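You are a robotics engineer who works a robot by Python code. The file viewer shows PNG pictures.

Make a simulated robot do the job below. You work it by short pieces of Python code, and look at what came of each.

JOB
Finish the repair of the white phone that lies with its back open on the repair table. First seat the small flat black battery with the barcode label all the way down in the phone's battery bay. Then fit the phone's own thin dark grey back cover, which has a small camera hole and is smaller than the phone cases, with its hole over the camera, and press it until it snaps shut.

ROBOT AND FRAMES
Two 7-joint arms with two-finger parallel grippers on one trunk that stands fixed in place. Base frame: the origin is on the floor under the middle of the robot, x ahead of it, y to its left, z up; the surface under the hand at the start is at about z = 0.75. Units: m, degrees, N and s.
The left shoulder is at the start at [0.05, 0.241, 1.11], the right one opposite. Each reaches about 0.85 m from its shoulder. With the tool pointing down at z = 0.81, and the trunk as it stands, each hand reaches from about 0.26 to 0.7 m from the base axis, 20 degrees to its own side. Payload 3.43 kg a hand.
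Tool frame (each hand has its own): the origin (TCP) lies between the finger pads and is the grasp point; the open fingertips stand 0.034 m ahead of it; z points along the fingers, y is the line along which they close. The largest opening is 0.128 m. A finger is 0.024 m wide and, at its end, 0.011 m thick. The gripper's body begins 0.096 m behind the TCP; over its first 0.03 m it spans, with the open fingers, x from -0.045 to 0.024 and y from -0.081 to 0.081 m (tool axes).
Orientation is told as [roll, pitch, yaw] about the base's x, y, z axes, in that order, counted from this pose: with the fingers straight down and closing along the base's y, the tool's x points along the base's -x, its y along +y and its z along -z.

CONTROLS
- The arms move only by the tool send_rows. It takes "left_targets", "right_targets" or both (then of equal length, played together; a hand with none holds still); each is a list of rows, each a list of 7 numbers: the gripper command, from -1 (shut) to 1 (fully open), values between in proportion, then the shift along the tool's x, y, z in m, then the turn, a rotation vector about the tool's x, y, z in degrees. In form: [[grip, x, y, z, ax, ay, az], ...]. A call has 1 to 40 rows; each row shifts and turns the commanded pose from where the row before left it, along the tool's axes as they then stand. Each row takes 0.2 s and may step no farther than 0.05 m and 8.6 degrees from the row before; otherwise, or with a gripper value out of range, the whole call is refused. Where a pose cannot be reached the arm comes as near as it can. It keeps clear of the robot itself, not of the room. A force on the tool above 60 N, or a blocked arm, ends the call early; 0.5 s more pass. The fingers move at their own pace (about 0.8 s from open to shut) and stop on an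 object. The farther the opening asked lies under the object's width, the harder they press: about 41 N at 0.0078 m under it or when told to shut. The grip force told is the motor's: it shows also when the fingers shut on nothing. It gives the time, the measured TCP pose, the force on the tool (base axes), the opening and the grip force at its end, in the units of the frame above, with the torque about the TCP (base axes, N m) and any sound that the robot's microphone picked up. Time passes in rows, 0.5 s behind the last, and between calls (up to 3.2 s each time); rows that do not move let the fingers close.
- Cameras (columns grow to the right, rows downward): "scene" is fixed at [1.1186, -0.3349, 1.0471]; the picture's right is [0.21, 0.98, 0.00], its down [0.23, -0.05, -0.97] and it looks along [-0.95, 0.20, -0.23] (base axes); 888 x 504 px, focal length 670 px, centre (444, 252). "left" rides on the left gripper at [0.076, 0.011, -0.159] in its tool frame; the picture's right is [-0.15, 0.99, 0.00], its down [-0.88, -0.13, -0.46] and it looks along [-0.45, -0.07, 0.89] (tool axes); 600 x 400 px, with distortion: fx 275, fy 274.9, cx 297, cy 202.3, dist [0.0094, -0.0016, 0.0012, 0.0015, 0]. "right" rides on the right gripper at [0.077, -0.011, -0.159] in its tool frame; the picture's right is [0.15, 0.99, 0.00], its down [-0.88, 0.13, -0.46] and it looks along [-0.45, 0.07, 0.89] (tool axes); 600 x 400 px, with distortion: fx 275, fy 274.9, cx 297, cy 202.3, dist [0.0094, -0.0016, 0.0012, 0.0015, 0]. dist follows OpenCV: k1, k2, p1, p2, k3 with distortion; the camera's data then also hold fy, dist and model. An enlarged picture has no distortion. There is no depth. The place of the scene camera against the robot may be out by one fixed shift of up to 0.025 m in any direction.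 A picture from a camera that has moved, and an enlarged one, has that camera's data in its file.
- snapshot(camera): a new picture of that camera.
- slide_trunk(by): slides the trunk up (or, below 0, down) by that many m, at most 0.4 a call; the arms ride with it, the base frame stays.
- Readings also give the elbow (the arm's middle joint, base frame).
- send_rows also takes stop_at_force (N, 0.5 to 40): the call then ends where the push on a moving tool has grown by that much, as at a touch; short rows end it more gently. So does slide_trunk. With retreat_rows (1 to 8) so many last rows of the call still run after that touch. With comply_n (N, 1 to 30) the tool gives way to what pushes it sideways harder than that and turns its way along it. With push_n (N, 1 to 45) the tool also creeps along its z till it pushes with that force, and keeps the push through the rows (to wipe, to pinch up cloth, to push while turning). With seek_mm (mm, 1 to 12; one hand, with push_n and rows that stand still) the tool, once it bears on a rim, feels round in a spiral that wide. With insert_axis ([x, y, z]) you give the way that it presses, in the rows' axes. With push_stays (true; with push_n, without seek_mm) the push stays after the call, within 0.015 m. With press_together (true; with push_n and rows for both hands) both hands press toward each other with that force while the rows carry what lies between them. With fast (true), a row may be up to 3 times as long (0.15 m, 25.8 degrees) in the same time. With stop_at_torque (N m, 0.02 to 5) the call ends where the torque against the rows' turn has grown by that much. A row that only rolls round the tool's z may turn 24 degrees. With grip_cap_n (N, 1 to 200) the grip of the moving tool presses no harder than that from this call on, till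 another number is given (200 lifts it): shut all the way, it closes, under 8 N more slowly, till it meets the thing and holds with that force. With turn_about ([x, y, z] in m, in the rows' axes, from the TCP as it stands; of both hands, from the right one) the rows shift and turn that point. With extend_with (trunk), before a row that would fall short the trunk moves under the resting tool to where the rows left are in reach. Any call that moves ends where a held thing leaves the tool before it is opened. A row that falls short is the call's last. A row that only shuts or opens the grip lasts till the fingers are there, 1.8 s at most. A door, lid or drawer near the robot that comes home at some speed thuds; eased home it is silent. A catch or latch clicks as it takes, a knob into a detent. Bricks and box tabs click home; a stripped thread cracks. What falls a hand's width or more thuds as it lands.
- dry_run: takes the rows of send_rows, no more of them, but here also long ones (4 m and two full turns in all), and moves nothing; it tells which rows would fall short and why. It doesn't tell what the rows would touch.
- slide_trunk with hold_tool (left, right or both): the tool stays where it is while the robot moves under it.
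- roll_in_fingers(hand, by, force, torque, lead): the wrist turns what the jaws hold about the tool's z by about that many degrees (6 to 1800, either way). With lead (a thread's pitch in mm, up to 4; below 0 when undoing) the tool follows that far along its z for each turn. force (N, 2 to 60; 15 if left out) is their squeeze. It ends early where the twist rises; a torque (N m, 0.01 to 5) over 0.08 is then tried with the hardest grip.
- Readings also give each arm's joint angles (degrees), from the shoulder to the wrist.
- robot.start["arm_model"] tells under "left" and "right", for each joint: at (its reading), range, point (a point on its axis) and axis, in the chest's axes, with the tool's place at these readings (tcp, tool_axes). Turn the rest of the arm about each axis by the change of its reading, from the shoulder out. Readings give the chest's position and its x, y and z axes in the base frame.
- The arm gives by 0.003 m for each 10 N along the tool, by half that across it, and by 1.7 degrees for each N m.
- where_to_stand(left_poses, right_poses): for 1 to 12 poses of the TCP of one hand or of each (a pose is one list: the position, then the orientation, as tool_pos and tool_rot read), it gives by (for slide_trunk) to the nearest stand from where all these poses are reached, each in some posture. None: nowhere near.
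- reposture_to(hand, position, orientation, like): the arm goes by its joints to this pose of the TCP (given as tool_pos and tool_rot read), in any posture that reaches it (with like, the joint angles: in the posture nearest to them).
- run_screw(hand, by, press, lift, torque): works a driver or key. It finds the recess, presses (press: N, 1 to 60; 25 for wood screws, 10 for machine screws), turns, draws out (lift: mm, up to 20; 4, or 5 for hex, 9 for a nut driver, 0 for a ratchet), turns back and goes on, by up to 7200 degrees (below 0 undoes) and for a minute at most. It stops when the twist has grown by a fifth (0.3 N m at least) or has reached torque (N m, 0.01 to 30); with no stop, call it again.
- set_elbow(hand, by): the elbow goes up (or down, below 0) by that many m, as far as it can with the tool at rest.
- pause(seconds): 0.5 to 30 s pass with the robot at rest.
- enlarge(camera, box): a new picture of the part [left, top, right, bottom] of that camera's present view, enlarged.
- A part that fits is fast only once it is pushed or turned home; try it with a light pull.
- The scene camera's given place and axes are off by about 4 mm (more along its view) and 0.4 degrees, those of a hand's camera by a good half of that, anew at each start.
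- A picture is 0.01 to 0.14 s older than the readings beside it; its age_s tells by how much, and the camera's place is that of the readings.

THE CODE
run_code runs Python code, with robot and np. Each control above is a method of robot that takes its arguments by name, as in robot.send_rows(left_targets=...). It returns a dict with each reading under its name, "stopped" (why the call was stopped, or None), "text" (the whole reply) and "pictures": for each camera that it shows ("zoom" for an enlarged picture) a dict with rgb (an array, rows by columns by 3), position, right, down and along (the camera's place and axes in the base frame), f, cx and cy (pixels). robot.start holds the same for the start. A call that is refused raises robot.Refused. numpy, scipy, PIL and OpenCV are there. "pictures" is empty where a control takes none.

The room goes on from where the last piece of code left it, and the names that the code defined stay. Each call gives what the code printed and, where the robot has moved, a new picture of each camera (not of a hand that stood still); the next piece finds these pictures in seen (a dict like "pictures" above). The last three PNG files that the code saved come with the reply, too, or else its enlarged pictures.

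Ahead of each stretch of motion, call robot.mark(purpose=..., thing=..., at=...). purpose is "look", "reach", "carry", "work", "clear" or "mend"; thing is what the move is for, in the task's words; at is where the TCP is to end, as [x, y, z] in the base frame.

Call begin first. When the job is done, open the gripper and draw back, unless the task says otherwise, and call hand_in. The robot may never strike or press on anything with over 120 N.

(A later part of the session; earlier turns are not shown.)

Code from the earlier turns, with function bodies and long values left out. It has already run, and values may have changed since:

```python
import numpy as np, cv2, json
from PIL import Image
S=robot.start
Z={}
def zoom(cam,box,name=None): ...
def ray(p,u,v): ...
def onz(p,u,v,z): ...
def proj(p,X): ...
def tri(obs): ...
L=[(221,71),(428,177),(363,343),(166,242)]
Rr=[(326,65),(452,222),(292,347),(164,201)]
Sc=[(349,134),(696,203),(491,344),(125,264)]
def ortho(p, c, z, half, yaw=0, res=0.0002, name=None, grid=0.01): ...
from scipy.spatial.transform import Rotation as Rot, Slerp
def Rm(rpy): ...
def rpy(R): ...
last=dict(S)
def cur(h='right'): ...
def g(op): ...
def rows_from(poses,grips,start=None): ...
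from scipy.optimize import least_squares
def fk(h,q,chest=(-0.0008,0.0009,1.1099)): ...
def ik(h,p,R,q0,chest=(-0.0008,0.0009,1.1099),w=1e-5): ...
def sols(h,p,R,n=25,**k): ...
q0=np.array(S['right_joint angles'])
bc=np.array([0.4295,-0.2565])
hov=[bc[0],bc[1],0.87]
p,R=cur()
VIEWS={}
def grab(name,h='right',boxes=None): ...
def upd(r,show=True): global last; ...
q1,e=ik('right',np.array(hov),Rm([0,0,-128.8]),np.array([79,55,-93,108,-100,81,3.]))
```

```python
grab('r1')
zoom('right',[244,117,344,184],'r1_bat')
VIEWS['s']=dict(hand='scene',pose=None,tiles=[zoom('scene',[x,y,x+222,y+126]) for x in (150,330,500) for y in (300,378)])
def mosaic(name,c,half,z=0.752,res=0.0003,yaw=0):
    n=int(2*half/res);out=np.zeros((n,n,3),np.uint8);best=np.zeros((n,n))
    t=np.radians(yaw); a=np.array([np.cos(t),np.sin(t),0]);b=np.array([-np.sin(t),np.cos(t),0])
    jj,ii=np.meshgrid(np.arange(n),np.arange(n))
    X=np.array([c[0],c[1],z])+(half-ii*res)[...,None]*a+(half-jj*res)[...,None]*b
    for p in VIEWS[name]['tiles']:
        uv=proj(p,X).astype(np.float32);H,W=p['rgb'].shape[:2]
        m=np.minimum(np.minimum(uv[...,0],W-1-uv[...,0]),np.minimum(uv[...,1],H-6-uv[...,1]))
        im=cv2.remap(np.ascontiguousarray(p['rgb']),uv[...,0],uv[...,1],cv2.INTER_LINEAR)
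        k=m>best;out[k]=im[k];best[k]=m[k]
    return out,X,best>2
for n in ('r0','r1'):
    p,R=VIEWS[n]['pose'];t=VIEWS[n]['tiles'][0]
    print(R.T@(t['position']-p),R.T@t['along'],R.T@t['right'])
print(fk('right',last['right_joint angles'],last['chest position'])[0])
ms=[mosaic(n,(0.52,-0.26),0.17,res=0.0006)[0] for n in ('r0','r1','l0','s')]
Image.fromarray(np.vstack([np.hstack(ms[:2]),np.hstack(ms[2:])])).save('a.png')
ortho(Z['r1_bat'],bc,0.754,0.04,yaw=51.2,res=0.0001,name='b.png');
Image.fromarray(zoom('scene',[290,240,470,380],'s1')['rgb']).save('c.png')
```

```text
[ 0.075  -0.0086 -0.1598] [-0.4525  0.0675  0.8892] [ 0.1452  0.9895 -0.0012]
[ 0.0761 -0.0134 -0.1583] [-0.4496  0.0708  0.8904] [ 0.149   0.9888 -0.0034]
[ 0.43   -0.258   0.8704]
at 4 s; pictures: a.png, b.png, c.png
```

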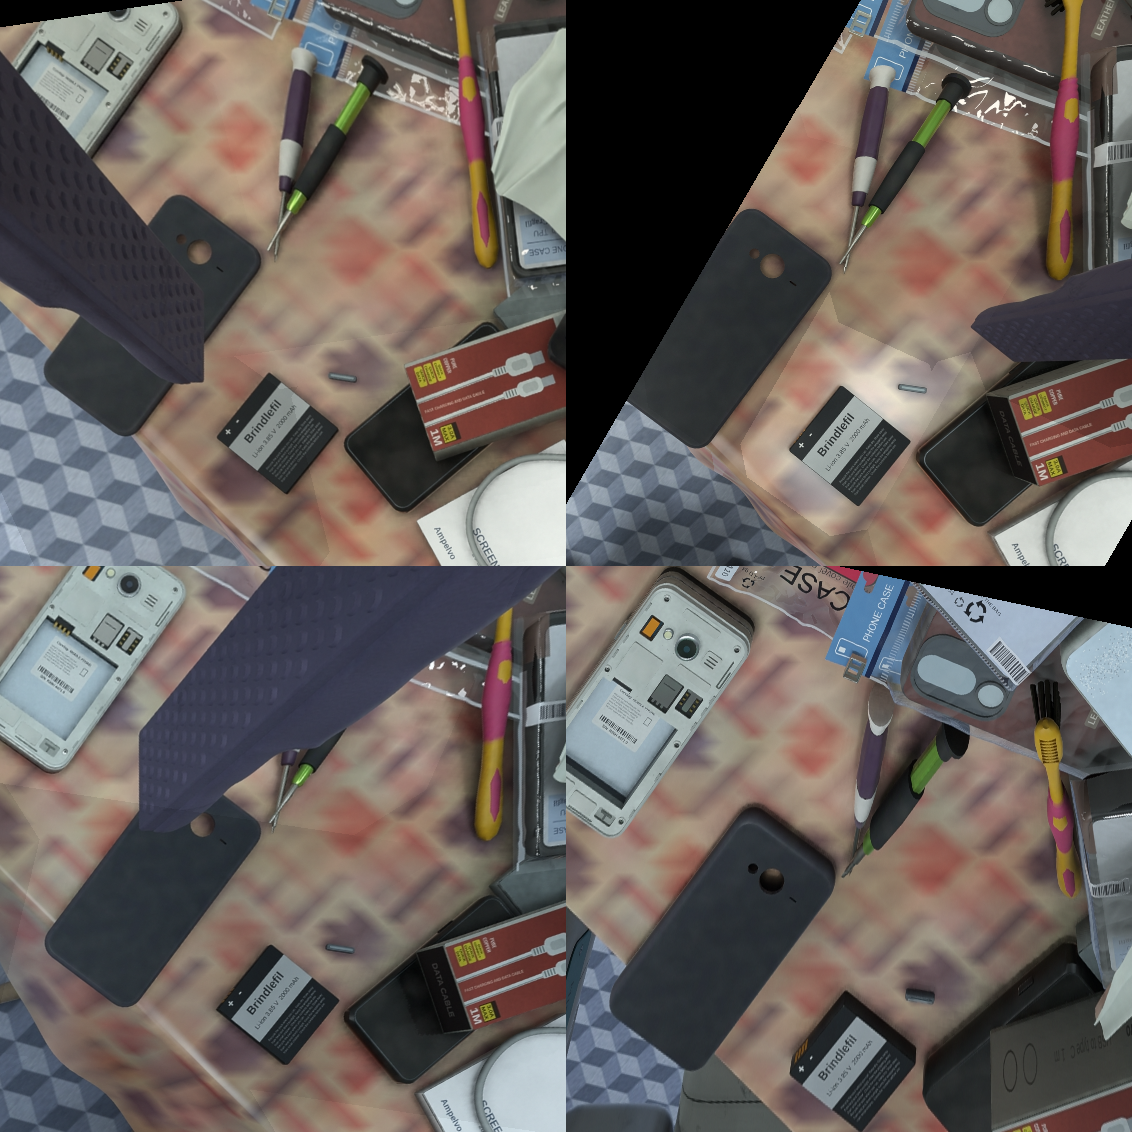

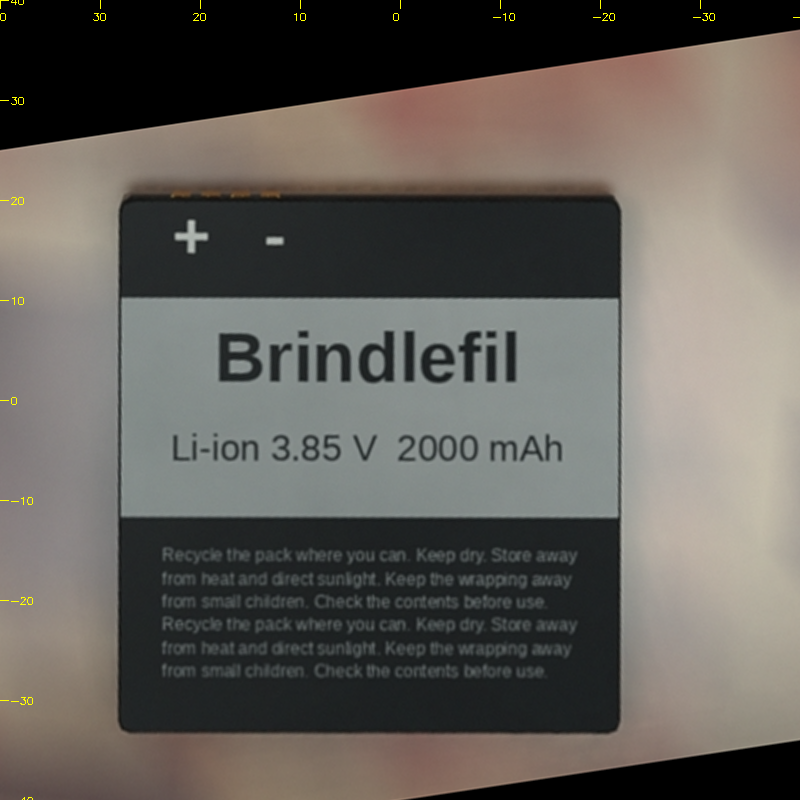

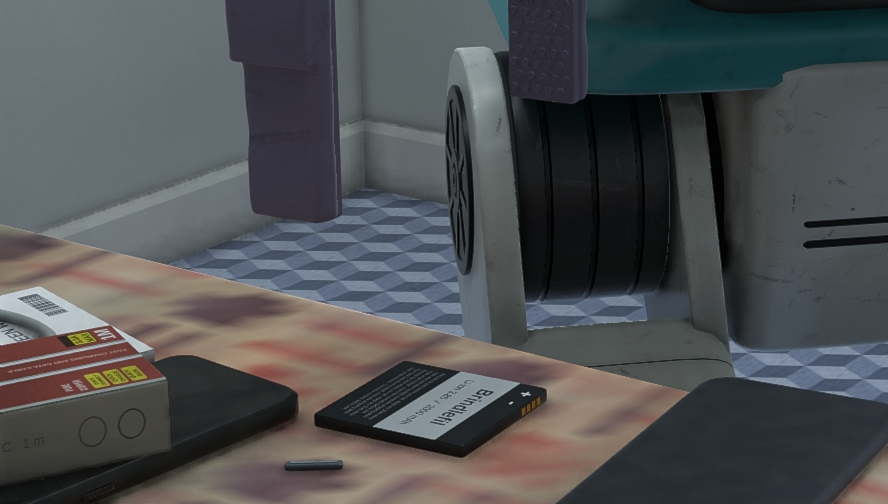

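```python
from scipy.sparse import lil_matrix
def prep(im):
    gr=cv2.cvtColor(im,cv2.COLOR_RGB2GRAY).astype(np.float32)
    return gr
def dircam(name,X):
    t=VIEWS[name]['tiles'][0];d=np.array(X)-t['position'];z=d@t['along'];return np.array([d@t['right']/z,d@t['down']/z])
def sift_match(n1,n2,c,half,z=0.754,res=0.00025,maxd=0.03,ratio=0.7):
    out=[]
    m1,X1,k1=mosaic(n1,c,half,z,res);m2,X2,k2=mosaic(n2,c,half,z,res)
    sf=cv2.SIFT_create(contrastThreshold=0.015)
    g1=cv2.cvtColor(m1,cv2.COLOR_RGB2GRAY);g2=cv2.cvtColor(m2,cv2.COLOR_RGB2GRAY)
    er=lambda k:cv2.erode(k.astype(np.uint8),np.ones((21,21)))
    a,da=sf.detectAndCompute(g1,er(k1));b,db=sf.detectAndCompute(g2,er(k2))
    if da is None or db is None: return out
    seenp=set()
    for m,n in cv2.BFMatcher().knnMatch(da,db,k=2):
        A=a[m.queryIdx];Bk=b[m.trainIdx]
        if m.distance<ratio*n.distance and np.hypot(*np.subtract(A.pt,Bk.pt))*res<maxd and abs((A.angle-Bk.angle+180)%360-180)<15 and A.size<25:
            key=(int(A.pt[0]/8),int(A.pt[1]/8))
            if key in seenp: continue
            seenp.add(key)
            w=lambda pt:np.array([c[0]+half-(pt[1]-0.25)*res,c[1]+half-(pt[0]-0.25)*res,z])
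            out.append((n1,dircam(n1,w(A.pt)),n2,dircam(n2,w(Bk.pt)),w(A.pt)))
    return out
M=[]
for a,b in (('r0','r1'),('r0','l0'),('r1','l0'),('s','r1'),('s','l0'),('s','r0')):
    m=sift_match(a,b,(0.54,-0.27),0.22,maxd=0.05);print(a,b,len(m));M+=m
zoom('right',[365,160,440,210],'r1_f1');zoom('right',[160,135,235,185],'r1_f2');
```

```text
r0 r1 291
r0 l0 462
r1 l0 365
s r1 75
s l0 129
s r0 88
at 4 s; pictures: 108_zoom.png, 109_zoom.png
```

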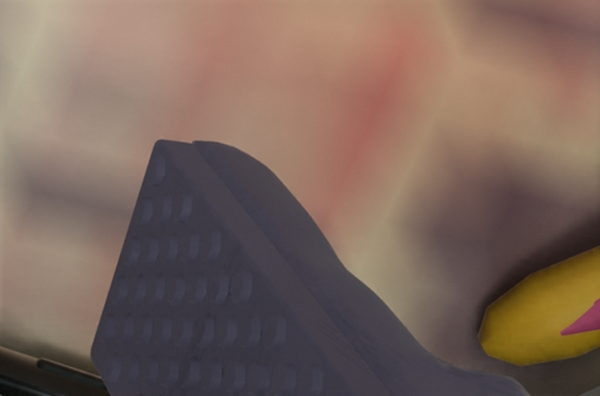

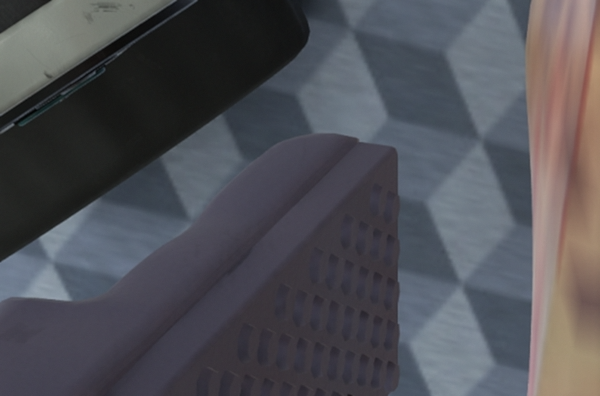

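```python
def camR(t): 
    U,_,Vt=np.linalg.svd(np.array([t['right'],t['down'],t['along']]).T);return U@Vt
def nomM(h):
    s=1 if h=='right' else -1
    U,_,Vt=np.linalg.svd(np.array([[0.147*s,0.989,0],[-0.88,0.13*s,-0.457],[-0.451,0.068*s,0.89]]).T)
    return np.array([0.0765,-0.011*s,-0.159]),U@Vt
VIEWS['r0']['cmd']=(np.array([0.3801,-0.3774,1.034]),Rm([0,0,0]))
VIEWS['l0']['cmd']=(np.array([0.4405,0.0012,1.074]),Rm([0,0,0]))
VIEWS['r1']['cmd']=(np.array(hov),Rm([0,0,-128.8]))
def nrm(p,u,v): return np.array([(u-p['cx'])/p['f'],(v-p['cy'])/p['f']])
# fingertip corners: (sx, sy, opening, normalised image point)
FING=[(1,1,0.1277,nrm(Z['r1_f1'],156,139)),(-1,1,0.1277,nrm(Z['r1_f1'],90,358)),(1,-1,0.1277,nrm(Z['r1_f2'],397,148)),(-1,-1,0.1277,nrm(Z['r1_f2'],398,390))]
def tracks(M):
    par={}
    def f(a):
        while par.setdefault(a,a)!=a:a=par[a]
        return a
    for n1,d1,n2,d2,_ in M: par[f((n1,)+tuple(np.round(d1,7)))]=f((n2,)+tuple(np.round(d2,7)))
    T={}
    for k in list(par): T.setdefault(f(k),[]).append(k)
    return [t for t in T.values() if len({k[0] for k in t})==len(t)]
CAM={};MOUNT={}
def BA(M,usef=True,iters=3,verbose=True):
    names=list(VIEWS);T=tracks(M);nv=len(names)
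    x=np.zeros(6*nv+12+3)
    for it in range(iters):
        vi=np.array([names.index(k[0]) for t in T for k in t]);ti=np.array([i for i,t in enumerate(T) for k in t]);D=np.array([[k[1],k[2],1] for t in T for k in t]);D/=np.linalg.norm(D,axis=1)[:,None]
        P0=np.array([VIEWS[n]['tiles'][0]['position'] for n in names]);RR0=np.array([camR(VIEWS[n]['tiles'][0]) for n in names])
        def unpack(x):
            v=x[:6*nv].reshape(nv,6);P=P0+v[:,:3];RR=Rot.from_rotvec(v[:,3:]).as_matrix()@RR0
            mo={}
            for j,h in enumerate(('right','left')):
                m=x[6*nv+6*j:6*nv+6*j+6];a,b=nomM(h);mo[h]=(a+m[:3],Rot.from_rotvec(m[3:]).as_matrix()@b)
            return P,RR,mo
        def pts(P,RR):
            d=np.einsum('nij,nj->ni',RR[vi],D);Mx=np.eye(3)-d[:,:,None]*d[:,None,:]
            A=np.zeros((len(T),3,3));b=np.zeros((len(T),3));np.add.at(A,ti,Mx);np.add.at(b,ti,np.einsum('nij,nj->ni',Mx,P[vi]))
            A[:,2,2]+=1e-5;b[:,2]+=1e-5*0.755
            X=np.linalg.solve(A,b[...,None])[...,0]
            return X,np.einsum('nij,nj->ni',Mx,X[ti]-P[vi])
        def res(x):
            P,RR,mo=unpack(x);X,e=pts(P,RR);e=e/0.00015
            n_=np.linalg.norm(e,axis=1,keepdims=True)+1e-9;c=[10,2,1.5][min(it,2)]
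            out=[(e/n_*c*np.sqrt(np.log1p((n_/c)**2))).ravel()]
            for i,n in enumerate(names):
                V=VIEWS[n];h=V['hand']
                if h=='scene': out+=[x[6*i:6*i+3]/0.015,x[6*i+3:6*i+6]/0.007];continue
                Rt=RR[i]@mo[h][1].T;pt=P[i]-Rt@mo[h][0]
                a,b=nomM(h);Rc=RR0[i]@b.T
                obs=[(V['pose'],0.001,0.003),((P0[i]-Rc@a,Rc),0.0015,0.003)]
                if 'cmd' in V: obs.append((V['cmd'],0.0006,0.002))
                for (p_,R_),sp,sr in obs: out+=[(pt-p_)/sp,Rot.from_matrix(Rt@R_.T).as_rotvec()/sr]
            for j in range(2): out+=[x[6*nv+6*j:6*nv+6*j+3]/0.0025,x[6*nv+6*j+3:6*nv+6*j+6]/0.005]
            fx=x[-3:];out.append(fx/np.array([0.001,0.001,0.0005]))
            if usef:
                for sx,sy,op,uv in FING:
                    q=mo['right'][1].T@(np.array([sx*(0.012+fx[0]),sy*(op/2+fx[1]),0.034+fx[2]])-mo['right'][0]);out.append((q[:2]/q[2]-uv)/0.0015)
            return np.concatenate(out)
        r=least_squares(res,x,x_scale=0.001,max_nfev=40);x=r.x
        P,RR,mo=unpack(x);X,e=pts(P,RR);en=np.linalg.norm(e,axis=1)
        mx=np.zeros(len(T));np.maximum.at(mx,ti,en)
        if verbose: print(len(T),'med err mm',np.median(en)*1000)
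        if it<iters-1: T=[t for t,m in zip(T,mx) if m<[0.001,0.0003][min(it,1)]]
    for i,n in enumerate(names):
        CAM[n]=(P[i],RR[i]);h=VIEWS[n]['hand']
        if h!='scene':
            Rt=RR[i]@mo[h][1].T;pt=P[i]-Rt@mo[h][0];VIEWS[n]['est']=(pt,Rt)
            if verbose: print(n,'tool',pt,np.round(rpy(Rt),2),'read',VIEWS[n]['pose'][0])
        elif verbose: print(n,x[6*i:6*i+3],np.degrees(x[6*i+3:6*i+6]))
    MOUNT.update(mo)
    if verbose: print('mount',mo['right'][0],np.degrees(x[6*nv+3:6*nv+6]),'finger',x[-3:])
    return X,T
def fix(p,n):
    P,R=CAM[n] if isinstance(n,str) else n
    return {**p,'position':P,'right':R[:,0],'down':R[:,1],'along':R[:,2]}
for uf in (False,True):
    X,T=BA(M,uf)
    k=np.linalg.norm(X[:,:2]-[0.425,-0.257],axis=1)<0.028;print('battery top z',np.median(X[k,2]),k.sum())
    B=np.array([tri([(fix(Z['l_bat'],'l0'),l),(fix(Z['r_bat'],'r0'),r),(fix(Z['s_bat'],'s'),s)])[0] for l,r,s in zip(L,Rr,Sc)]);print(B,B.mean(0))
```

```text
832 med err mm 0.03738743193421658
771 med err mm 0.03429491613868169
744 med err mm 0.03307234725660907
r0 tool [ 0.3805 -0.3775  1.0337] [ 0.01  0.   -0.01] read [ 0.3806 -0.3784  1.0337]
l0 tool [0.4405 0.001  1.074 ] [-0.01 -0.02  0.04] read [0.4405 0.001  1.074 ]
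r1 tool [ 0.43   -0.2564  0.8701] [  -0.06    0.06 -128.79] read [ 0.4312 -0.2568  0.8697]
s [-0.0003  0.0054 -0.0078] [-0.1403 -0.2132 -0.1226]
mount [ 0.0784 -0.0107 -0.1592] [0.0064 0.0997 0.1151] finger [0. 0. 0.]
battery top z 0.7557617434358814 216
[[ 0.3885 -0.2635  0.7553]
 [ 0.4216 -0.2221  0.755 ]
 [ 0.4605 -0.2538  0.7554]
 [ 0.4271 -0.295   0.7556]] [ 0.4244 -0.2586  0.7553]
832 med err mm 0.03905390940961664
771 med err mm 0.034773022705739266
744 med err mm 0.03315338485686184
r0 tool [ 0.3803 -0.3772  1.034 ] [ 0.04 -0.01  0.  ] read [ 0.3806 -0.3784  1.0337]
l0 tool [0.4405 0.001  1.0739] [-0.01 -0.02  0.04] read [0.4405 0.001  1.074 ]
r1 tool [ 0.4301 -0.2568  0.8699] [  -0.08    0.07 -128.78] read [ 0.4312 -0.2568  0.8697]
s [ 0.0015  0.0042 -0.0096] [-0.1109 -0.2125 -0.2123]
mount [ 0.0788 -0.0111 -0.1576] [0.0003 0.1127 0.2204] finger [-0.0001  0.0006 -0.0001]
battery top z 0.753190683581634 216
[[ 0.3883 -0.2632  0.7527]
 [ 0.4215 -0.2218  0.7524]
 [ 0.4605 -0.2536  0.7529]
 [ 0.4269 -0.2948  0.753 ]] [ 0.4243 -0.2584  0.7528]
at 4 s; pictures: none, as the robot has not moved
```

```python
d1=B[1]-B[0]+B[2]-B[3];print(np.degrees(np.arctan2(d1[1],d1[0])));d2=B[0]-B[3]+B[1]-B[2];print(np.degrees(np.arctan2(d2[1],d2[0]))-90)
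CMD=(np.array(hov),Rm([0,0,-128.8]));GR=1.0
def line(p,R,n,start=None,ease=True):
    p0,R0_=start if start is not None else CMD
    s=np.arange(1,n+1)/n
    if ease: s=0.5*s+0.5*(3*s**2-2*s**3)
    sl=Slerp([0,1],Rot.from_matrix([R0_,R]))
    return [(p0+(np.array(p)-p0)*k,sl(min(k,1)).as_matrix()) for k in s]
def go(poses,grip=None,show=True,**kw):
    global CMD,GR
    if grip is None: grip=GR
    grips=list(grip) if np.ndim(grip) else [grip]*len(poses)
    r=robot.send_rows(right_targets=rows_from(poses,grips,CMD),**kw);upd(r,show)
    GR=grips[-1]
    CMD=(np.array(poses[-1][0]),poses[-1][1])
    if r['stopped']: print('STOPPED',r['stopped'])
    return r
bc=np.array([0.4244,-0.2585]);Rb=Rm([0,0,-128.9])
robot.mark(purpose='reach',thing='battery',at=[bc[0],bc[1],0.786])
r=go(line([bc[0]-0.0003,bc[1],0.797],Rb,5),g(0.064))
grab('r2');VIEWS['r2']['cmd']=CMD
Image.fromarray(zoom('scene',[305,300,453,384],'s2')['rgb']).save('a.png')
Image.fromarray(zoom('right',[220,115,370,215],'r2z')['rgb']).save('b.png')
```

```text
51.074779943450224
50.74884760690341
t: 5.4
right_tool_pos: [0.4238, -0.2593, 0.7971]
right_tool_rot: [-0.1, 0.0, -128.7]
right_wrist_force: [0.8, 0.6, 0.0]
right_ft_torque: [0.01, 0.02, -0.01]
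right_opening: 0.0639
right_finger_force: 0.1
right_joint angles: [78.7, 56.3, -90.9, 109.8, -99.3, 82.5, 2.9]
right_elbow: [0.235, -0.4929, 1.0759]
right joints allow a turn about the tool's z of: [170.0, -170.0]
trunk travel left (down, up): [-0.282, 0.119]
chest position: [0.0002, -0.0005, 1.1124]
at 5 s; pictures: scene, right, a.png, b.png
```

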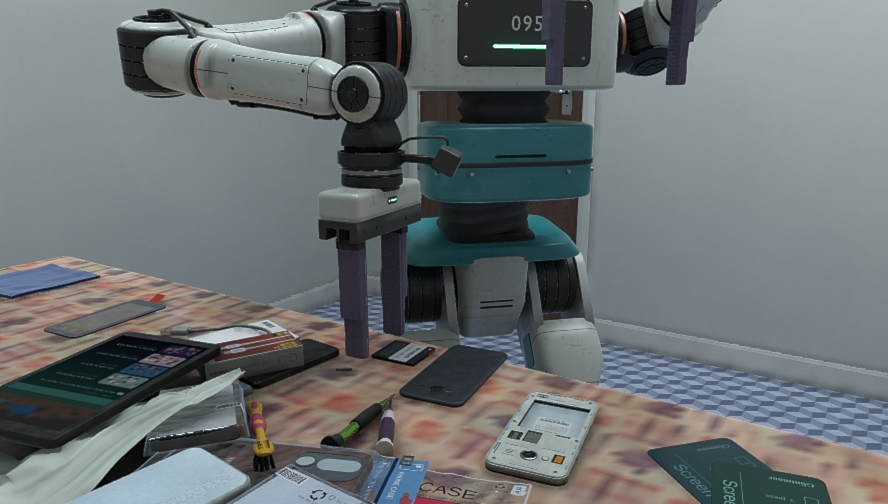

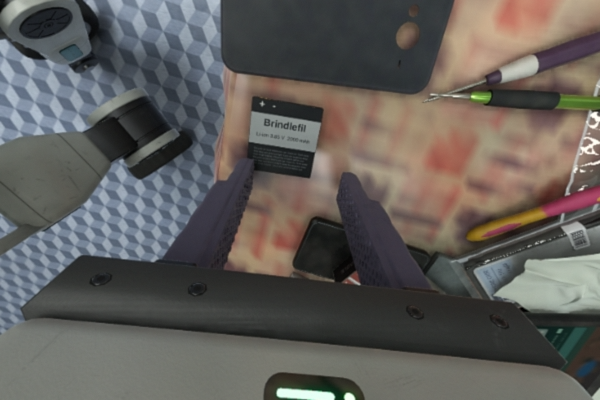

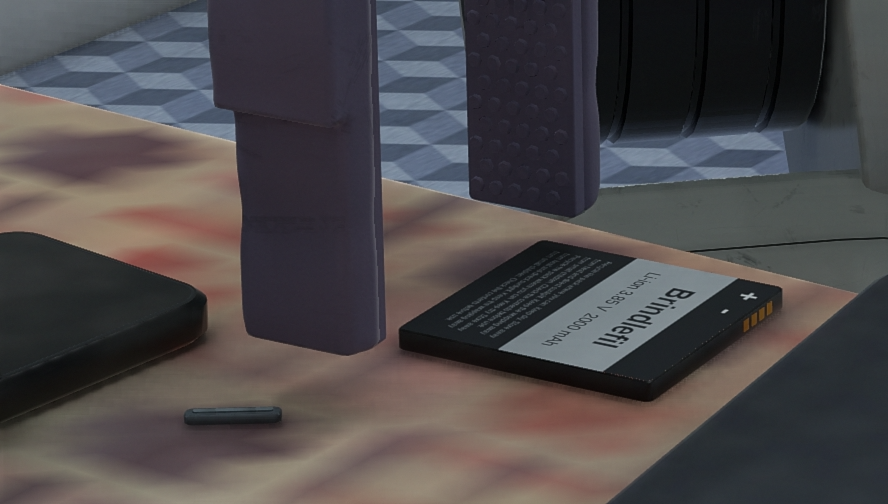

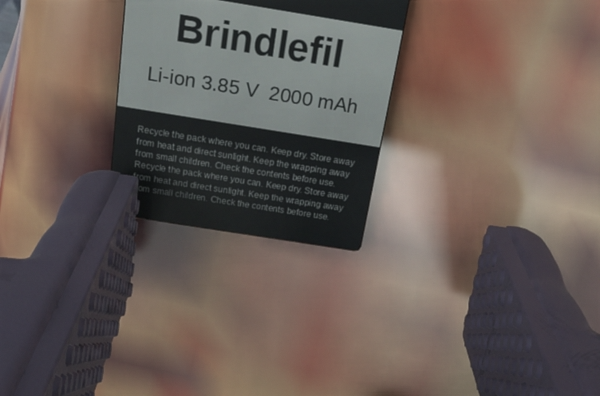

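```python
M=[m for m in M]
for b in ('r1','r0','l0'):
    m=[k for k in sift_match('r2',b,(0.54,-0.27),0.22,maxd=0.02) if np.linalg.norm(k[4][:2]-[0.435,-0.24])>0.06];print(b,len(m));M+=m
FING+=[(1,1,0.0639,nrm(Z['r2z'],488,225)),(-1,1,0.0639,nrm(Z['r2z'],463,342)),(1,-1,0.0639,nrm(Z['r2z'],137,175))]
X,T=BA(M)
p2=zoom('right',[225,85,360,185],'r2_bat')
Image.fromarray(p2['rgb']).save('a.png')
ms=[mosaic(n,(0.47,-0.22),0.1,res=0.0004)[0] for n in ('r1','r2')]
Image.fromarray(np.hstack(ms)).save('b.png')
a=zoom('scene',[470,380,620,495])['rgb'];b=zoom('scene',[330,325,520,420])['rgb']
Image.fromarray(np.vstack([cv2.absdiff(a,Z['s_phone']['rgb']),cv2.absdiff(b,Z['s_bc']['rgb'])])).save('c.png')
```

```text
r1 147
r0 10
l0 47
974 med err mm 0.048031817791077305
903 med err mm 0.03988451298743877
810 med err mm 0.03544762519754885
r0 tool [ 0.3804 -0.377   1.0341] [ 0.06 -0.02 -0.02] read [ 0.3806 -0.3784  1.0337]
l0 tool [0.4405 0.001  1.074 ] [-0.02 -0.02  0.03] read [0.4405 0.001  1.074 ]
r1 tool [ 0.4298 -0.2568  0.8699] [   0.      0.07 -128.8 ] read [ 0.4312 -0.2568  0.8697]
s [ 0.0015  0.0047 -0.0086] [-0.1649 -0.2447 -0.2052]
r2 tool [ 0.4244 -0.2586  0.7968] [  -0.15    0.   -128.76] read [ 0.4238 -0.2593  0.7971]
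mount [ 0.0792 -0.011  -0.1582] [0.0515 0.1022 0.1892] finger [ 0.0001  0.001  -0.0001]
at 5 s; pictures: a.png, b.png, c.png
```

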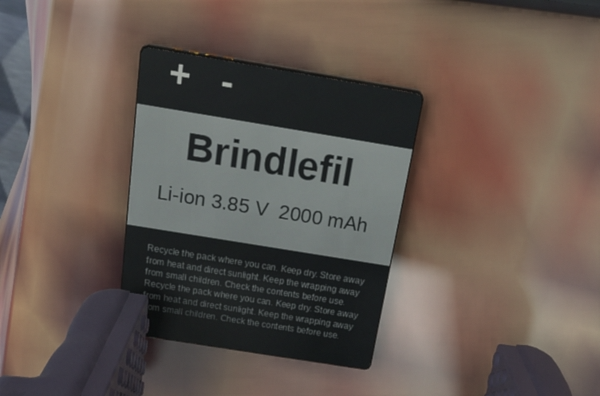

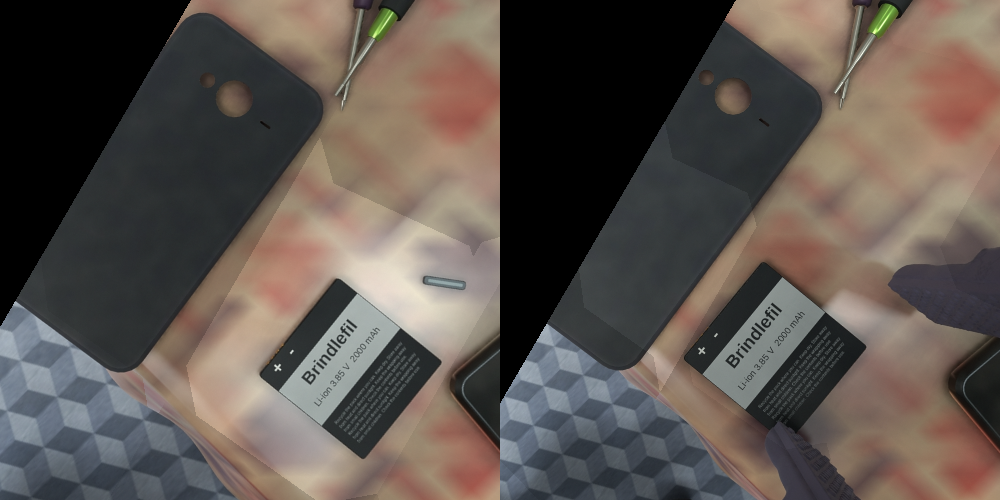

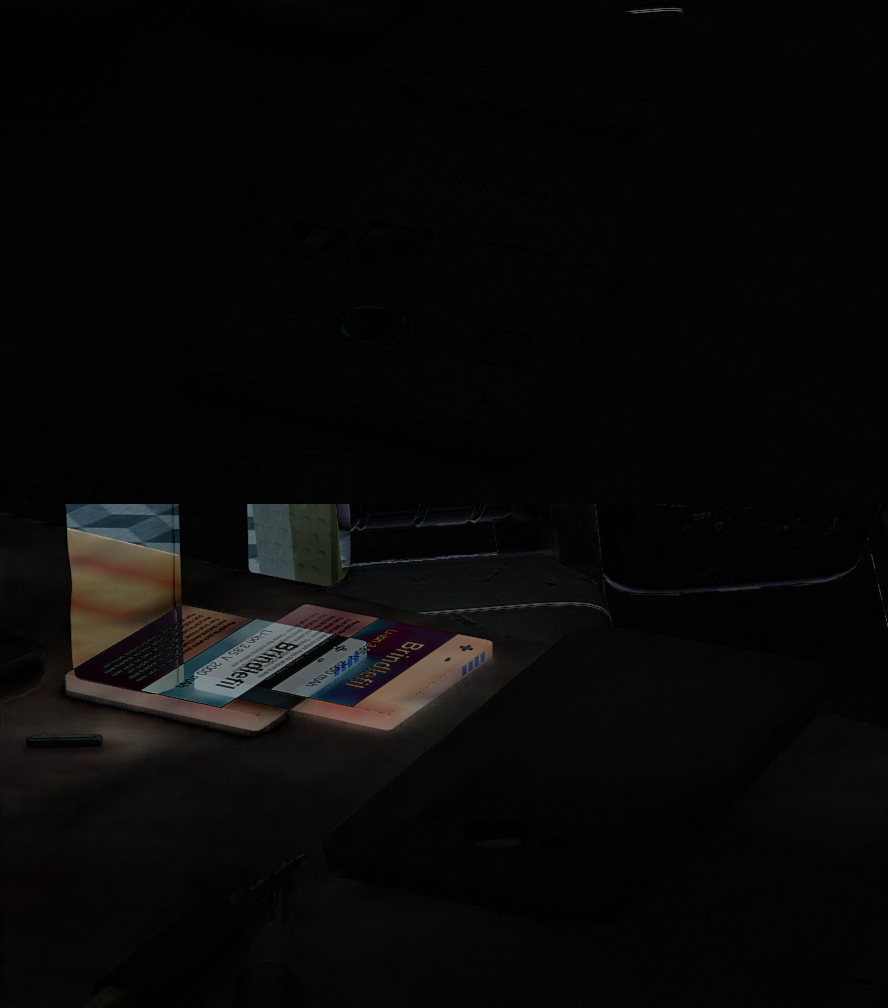

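```python
pr=fix(Z['r2_bat'],'r2');ps=fix(Z['s2'],'s')
for r_,s_ in (((141,44),(783,286)),((424,91),(652,380)),((371,370),(398,329))):
    print(tri([(pr,r_),(ps,s_)]))
print('finger -y near corner',tri([(fix(Z['r2z'],'r2'),(137,175)),(ps,(575,217))]))
print('finger +y near corner',tri([(fix(Z['r2z'],'r2'),(488,225)),(ps,(386,340))]))
k=np.linalg.norm(X[:,:2]-[0.425,-0.257],axis=1)<0.028;zb=np.median(X[k,2]);print('battery top z',zb)
Xc=onz(ps,652,380,zb);print(Xc,proj(ps,Xc-[0,0,0.004]),proj(ps,Xc-[0,0,0.005]))
pt,Rt=VIEWS['r2']['est']
im=Z['s2']['rgb'].copy()
for sx in (1,-1):
  for sy in (1,-1):
    for o in (0.033,0.043):
        u=proj(ps,pt+Rt@[sx*0.012,sy*o,0.034]);cv2.circle(im,tuple(int(round(a)) for a in u),2,(0,255,0),-1)
Image.fromarray(im).save('b.png')
ortho(pr,(0.4305,-0.228),zb,0.04,yaw=51.0,res=0.0001,name='a.png');
print(np.histogram(X[:,2],bins=np.arange(0.746,0.764,0.0005)))
```

```text
(array([ 0.4281, -0.1924,  0.7537]), [0.1, 0.1])
(array([ 0.4669, -0.224 ,  0.754 ]), [0.1, 0.1])
(array([ 0.4329, -0.2655,  0.7536]), [0.3, 0.3])
finger -y near corner (array([ 0.406 , -0.2284,  0.7621]), [0.0, 0.0])
finger +y near corner (array([ 0.4575, -0.2699,  0.7619]), [0.2, 0.2])
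battery top z 0.7536797052443764
[ 0.4662 -0.2238  0.7537] [652.2884 401.0322] [652.3604 406.2814]
(array([  0,   0,   2,   0,   0,   1,  16,  11,   3,   2,   0,   1,   2,
         4,  17, 243,   7,   3,   3,   0,   0,   2,  53, 114,   3,   0,
         0,   3,   2,   1,   0,   0,   0,   2,   2,   2]), array([0.746 , 0.7465, 0.747 , 0.7475, 0.748 , 0.7485, 0.749 , 0.7495,
       0.75  , 0.7505, 0.751 , 0.7515, 0.752 , 0.7525, 0.753 , 0.7535,
       0.754 , 0.7545, 0.755 , 0.7555, 0.756 , 0.7565, 0.757 , 0.7575,
       0.758 , 0.7585, 0.759 , 0.7595, 0.76  , 0.7605, 0.761 , 0.7615,
       0.762 , 0.7625, 0.763 , 0.7635, 0.764 ]))
at 5 s; pictures: b.png, a.png
```

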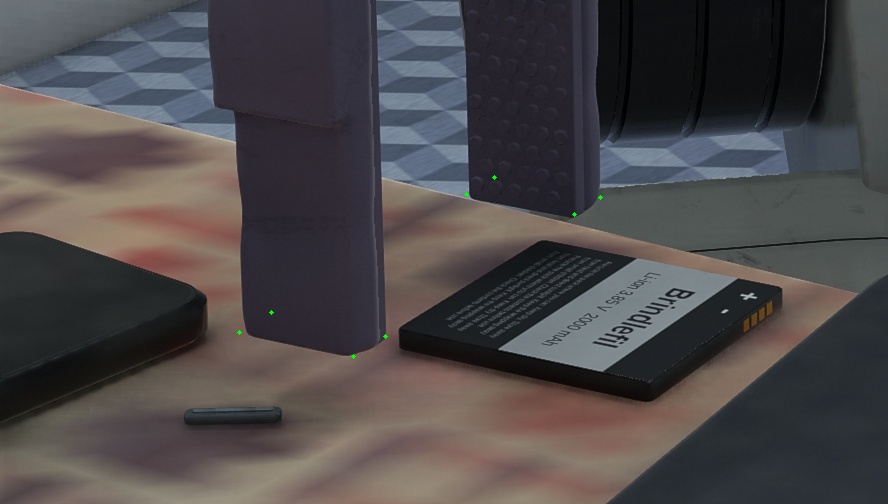

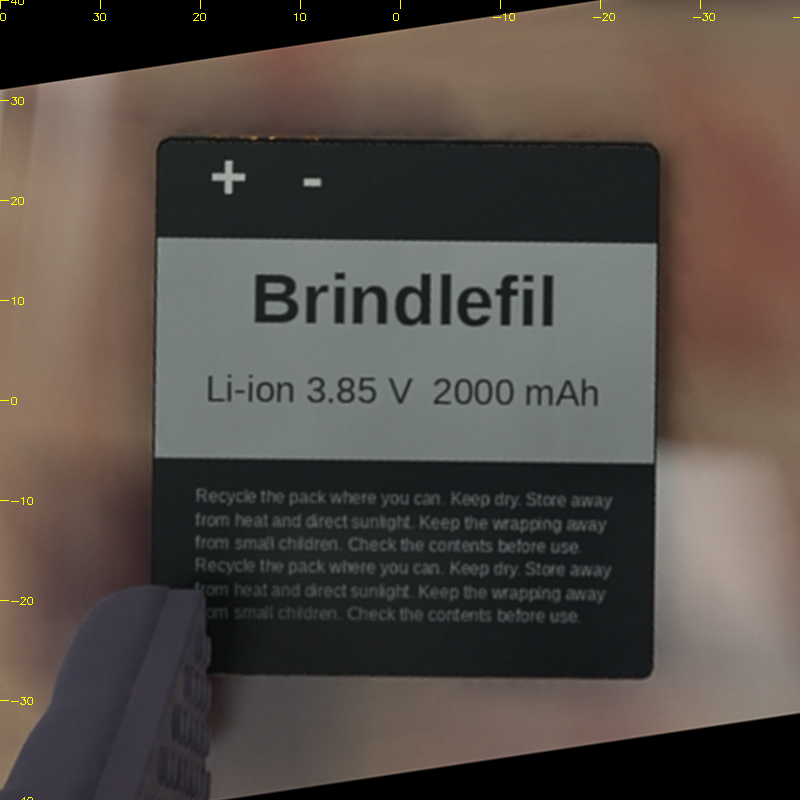

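```python
bc=np.array([0.4304,-0.229]);Rb=Rm([0,0,-129.8])
tgt=np.array([bc[0]-0.0003,bc[1],0.7858])
robot.mark(purpose='reach',thing='battery',at=list(map(float,tgt)))
p0=CMD[0]
def mix(s,z): return np.r_[(p0+(tgt-p0)*s)[:2],z]
r=go([(mix(0.25,0.797),Rm([0,0,-129.1])),(mix(0.6,0.7965),Rm([0,0,-129.4])),(mix(0.88,0.795),Rb),(mix(1,0.7925),Rb),(mix(1,0.7895),Rb),(mix(1,0.787),Rb),(mix(1,tgt[2]),Rb)])
Image.fromarray(zoom('scene',[330,305,478,389],'s3')['rgb']).save('a.png')
Image.fromarray(zoom('right',[220,125,370,225],'r3z')['rgb']).save('b.png')
```

```text
t: 7.3
right_tool_pos: [0.4289, -0.2289, 0.7849]
right_tool_rot: [0.0, 0.0, -129.8]
right_wrist_force: [-0.2, 0.2, 0.2]
right_ft_torque: [0.0, -0.02, -0.03]
right_opening: 0.0639
right_finger_force: 0.0
right_joint angles: [77.4, 51.1, -91.1, 108.1, -100.9, 82.1, 7.5]
right_elbow: [0.2537, -0.4711, 1.0673]
right joints allow a turn about the tool's z of: [160.0, -180.0]
trunk travel left (down, up): [-0.282, 0.119]
chest position: [0.0002, -0.0005, 1.1124]
at 7 s; pictures: scene, right, a.png, b.png
```

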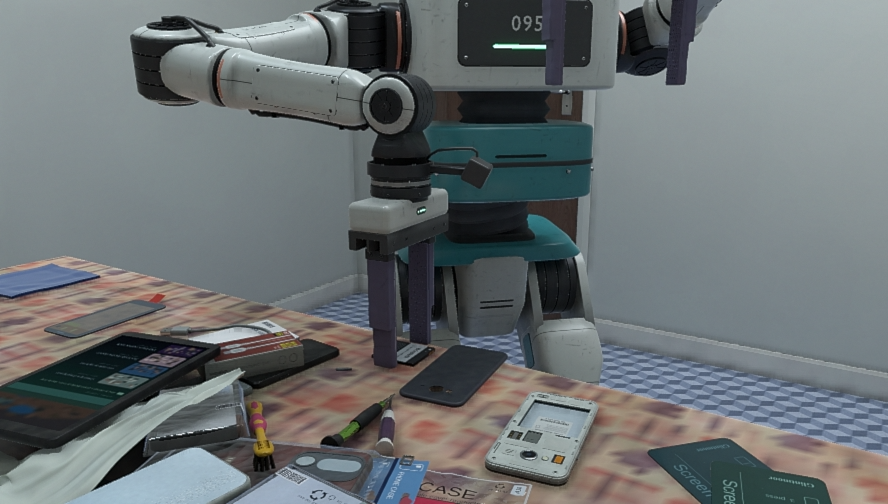

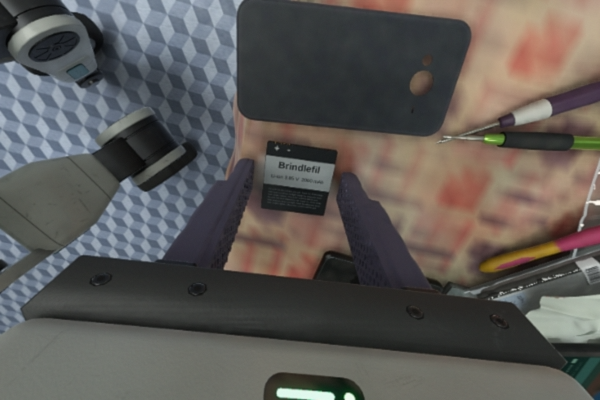

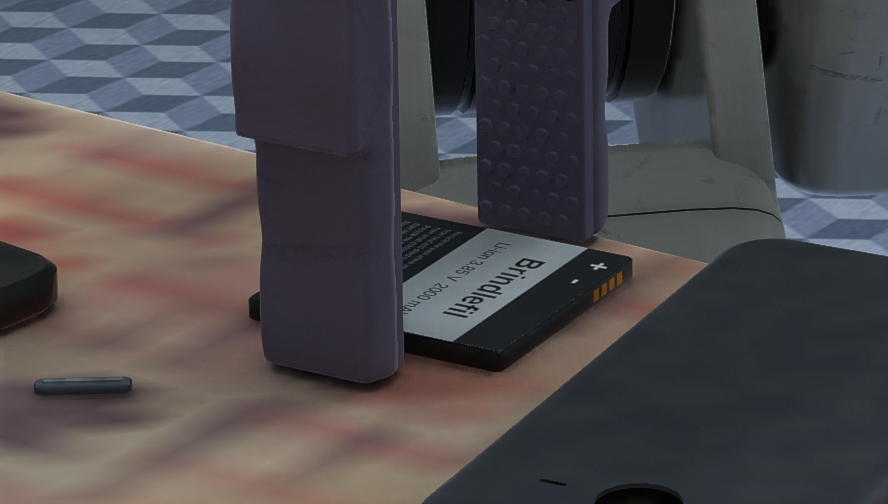

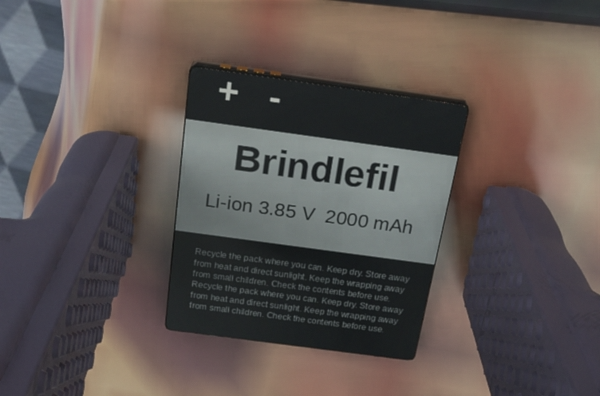

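```python
grab('r3');VIEWS['r3']['cmd']=CMD
zoom('right',[225,0,485,160],'r3_cov');zoom('right',[370,30,490,110],'r3_hole')
ps=fix(Z['s3'],'s')
pt,Rt=CMD
for sy,uv in ((-1,(583,240)),(1,(404,367))):
    q=pt+Rt@[0.012,sy*0.033,0.034];o,d=ray(ps,*uv);s=(q-o)[:2]@d[:2]/(d[:2]@d[:2]);print('tip z',(o+s*d)[2])
r=go([CMD],-1,grip_cap_n=15)
Image.fromarray(zoom('scene',[330,305,478,389],'s4')['rgb']).save('a.png')
Image.fromarray(zoom('right',[220,125,370,225],'r4z')['rgb']).save('b.png')
```

```text
tip z 0.7513134252349098
tip z 0.7507322942298408
t: 9.1
right_tool_pos: [0.429, -0.229, 0.7849]
right_tool_rot: [0.0, 0.0, -129.8]
right_wrist_force: [0.0, 0.9, 0.4]
right_mean force: [0.23, -0.03, 0.03]
right_ft_torque: [0.03, 0.01, 0.0]
right_opening: 0.0494
right_finger_force: 12.8
right_joint angles: [77.4, 51.1, -91.1, 108.0, -100.9, 82.1, 7.4]
right_elbow: [0.2537, -0.4711, 1.0673]
right joints allow a turn about the tool's z of: [160.0, -180.0]
trunk travel left (down, up): [-0.282, 0.119]
chest position: [0.0002, -0.0005, 1.1124]
at 9 s; pictures: scene, right, a.png, b.png
```

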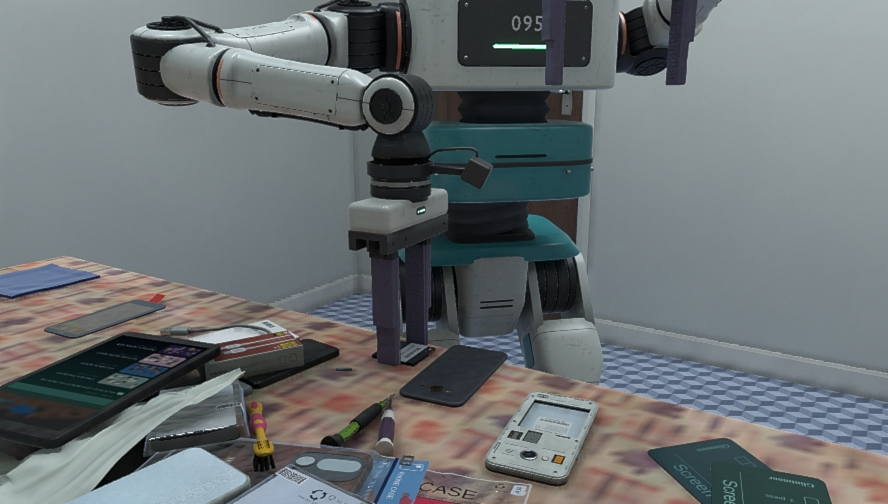

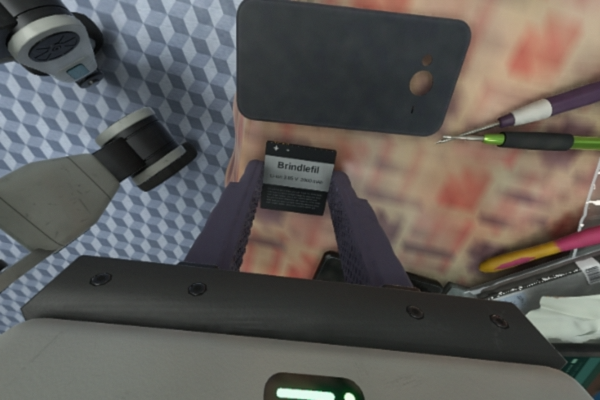

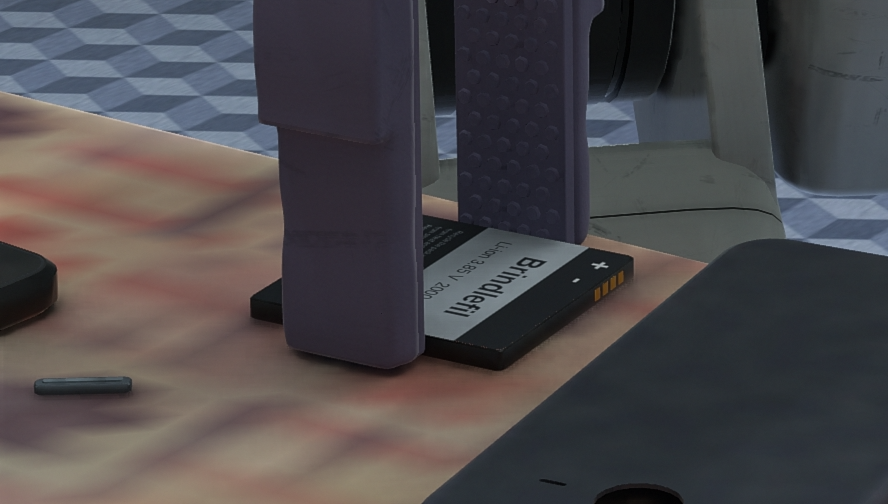

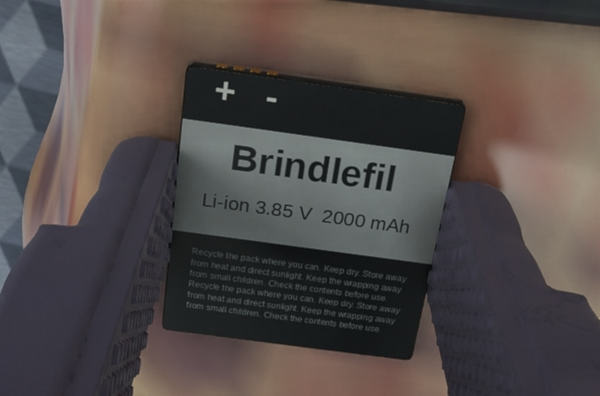

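```python
for b in ('r2','r1','r0','l0'):
    m=[k for k in sift_match('r3',b,(0.54,-0.27),0.22,maxd=0.012) if b=='r2' or np.linalg.norm(k[4][:2]-[0.435,-0.24])>0.06];print(b,len(m));M+=m
X,T=BA(M)
pl=fix(Z['l_phone2'],'l0');ps=fix(Z['s_phone'],'s')
for l,s in [((280,84),(399,85)),((410,141),(646,129)),((226,194),(322,200)),((274,68),(390,70)),((413,113),(642,101)),((170,304),(219,341)),((285,352),(489,403)),((239,302),(373,325))]:
    print(tri([(pl,l),(ps,s)]))
k=np.linalg.norm(X[:,:2]-[0.635,-0.135],axis=1)<0.05;print(np.sort(X[k,2]))
a=ortho(pl,(0.6335,-0.136),0.7595,0.075,yaw=-35.8,res=0.0002,name='a.png')
a=ortho(ps,(0.6335,-0.136),0.7595,0.075,yaw=-35.8,res=0.0002,name='b.png')
```

```text
r2 204
r1 25
r0 5
l0 16
1135 med err mm 0.049101723697461
1050 med err mm 0.03646030867523602
939 med err mm 0.03146851399541882
r0 tool [ 0.3804 -0.3769  1.0341] [ 0.07 -0.02 -0.03] read [ 0.3806 -0.3784  1.0337]
l0 tool [0.4405 0.001  1.074 ] [-0.02 -0.02  0.03] read [0.4405 0.001  1.074 ]
r1 tool [ 0.4299 -0.2568  0.87  ] [   0.02    0.09 -128.81] read [ 0.4312 -0.2568  0.8697]
s [ 0.0013  0.0046 -0.0084] [-0.1642 -0.2611 -0.2155]
r2 tool [ 0.4245 -0.2585  0.7968] [  -0.13    0.01 -128.78] read [ 0.4238 -0.2593  0.7971]
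r3 tool [ 0.4295 -0.2291  0.7853] [  -0.06   -0.02 -129.76] read [ 0.4289 -0.2289  0.7849]
mount [ 0.0791 -0.011  -0.1581] [0.0568 0.0976 0.1914] finger [ 0.0001  0.0009 -0.0001]
(array([ 0.581 , -0.1291,  0.7573]), [0.5, 0.5])
(array([ 0.611 , -0.0866,  0.7576]), [0.5, 0.5])
(array([ 0.624 , -0.1604,  0.757 ]), [0.2, 0.2])
(array([ 0.5743, -0.1292,  0.7577]), [0.0, 0.0])
(array([ 0.5996, -0.0828,  0.7579]), [0.1, 0.1])
(array([ 0.6699, -0.1948,  0.7576]), [0.0, 0.0])
(array([ 0.6992, -0.1552,  0.7579]), [0.2, 0.2])
(array([ 0.6722, -0.167 ,  0.7586]), [0.1, 0.1])
[0.7535 0.7535 0.7537 0.7537 0.7537 0.7537 0.7537 0.7537 0.7537 0.7537
 0.7537 0.7537 0.7537 0.7537 0.7537 0.7537 0.7538 0.7538 0.7538 0.7538
 0.7538 0.7538 0.7538 0.7538 0.7538 0.7538 0.7538 0.7539 0.7539 0.7541
 0.7571 0.7571 0.7571 0.7571 0.7572 0.7572 0.7572 0.7573 0.7573 0.7573
 0.7573 0.7574 0.7574 0.7575 0.7575 0.7575 0.7575 0.7575 0.7575 0.7575
 0.7576 0.7577 0.7577 0.758  0.7581]
at 9 s; pictures: a.png, b.png
```

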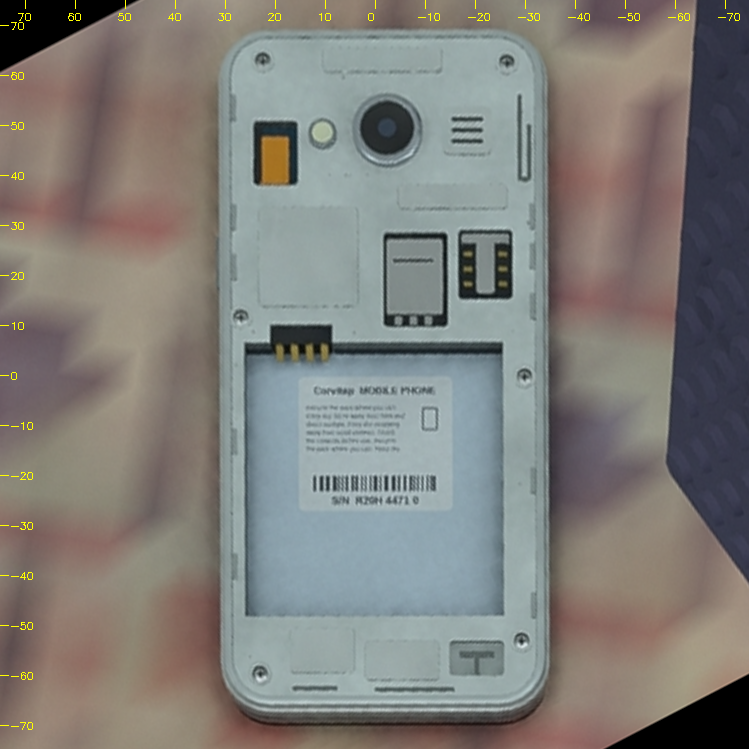

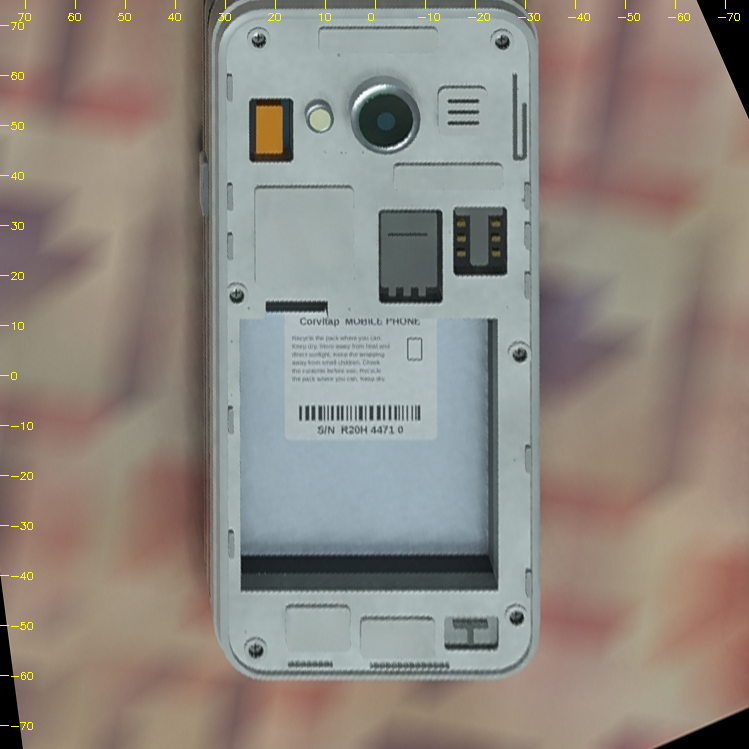

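```python
def arc(p,R,n,h,start=None):
    p0,Ra=start if start is not None else CMD;p=np.array(p,float)
    sl=Slerp([0,1],Rot.from_matrix([Ra,R]));out=[]
    c1=np.r_[p0[:2],h];c2=np.r_[p[:2],h]
    for k in np.arange(1,n+1)/n:
        s=0.6*k+0.4*(3*k*k-2*k**3)
        out.append(((1-s)**3*p0+3*(1-s)**2*s*c1+3*(1-s)*s*s*c2+s**3*p,sl(min(1,3*k*k-2*k**3)).as_matrix()))
    return out
Rp=Rm([0,0,144.3])
path=arc([0.6176,-0.1243,0.806],Rp,17,0.86)
dr=robot.dry_run(right_targets=rows_from(path,[-1]*len(path),CMD))['text'];print(dr)
if dr.startswith('every'):
    robot.mark(purpose='carry',thing='battery',at=[0.6176,-0.1243,0.7925])
    r=go(path)
    grab('r5');VIEWS['r5']['cmd']=CMD
    Image.fromarray(zoom('scene',[470,375,618,459],'s5')['rgb']).save('a.png')
    Image.fromarray(zoom('right',[220,125,370,225],'r5z')['rgb']).save('b.png')
    Image.fromarray(zoom('right',[230,45,380,145],'r5y')['rgb']).save('c.png')
```

```text
every row is in reach
t: 12.9
right_tool_pos: [0.6177, -0.1246, 0.8063]
right_tool_rot: [0.1, 0.0, 144.6]
right_wrist_force: [0.9, 0.2, -0.4]
right_ft_torque: [-0.01, -0.02, 0.01]
right_opening: 0.0494
right_finger_force: 12.0
right_joint angles: [82.0, 9.0, -87.2, 42.0, -96.5, 85.4, 68.6]
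right_elbow: [0.3562, -0.2704, 1.0688]
right joints allow a turn about the tool's z of: [100.0, -240.0]
trunk travel left (down, up): [-0.282, 0.119]
chest position: [0.0006, -0.0002, 1.1117]
at 13 s; pictures: scene, right, a.png, b.png, c.png
```

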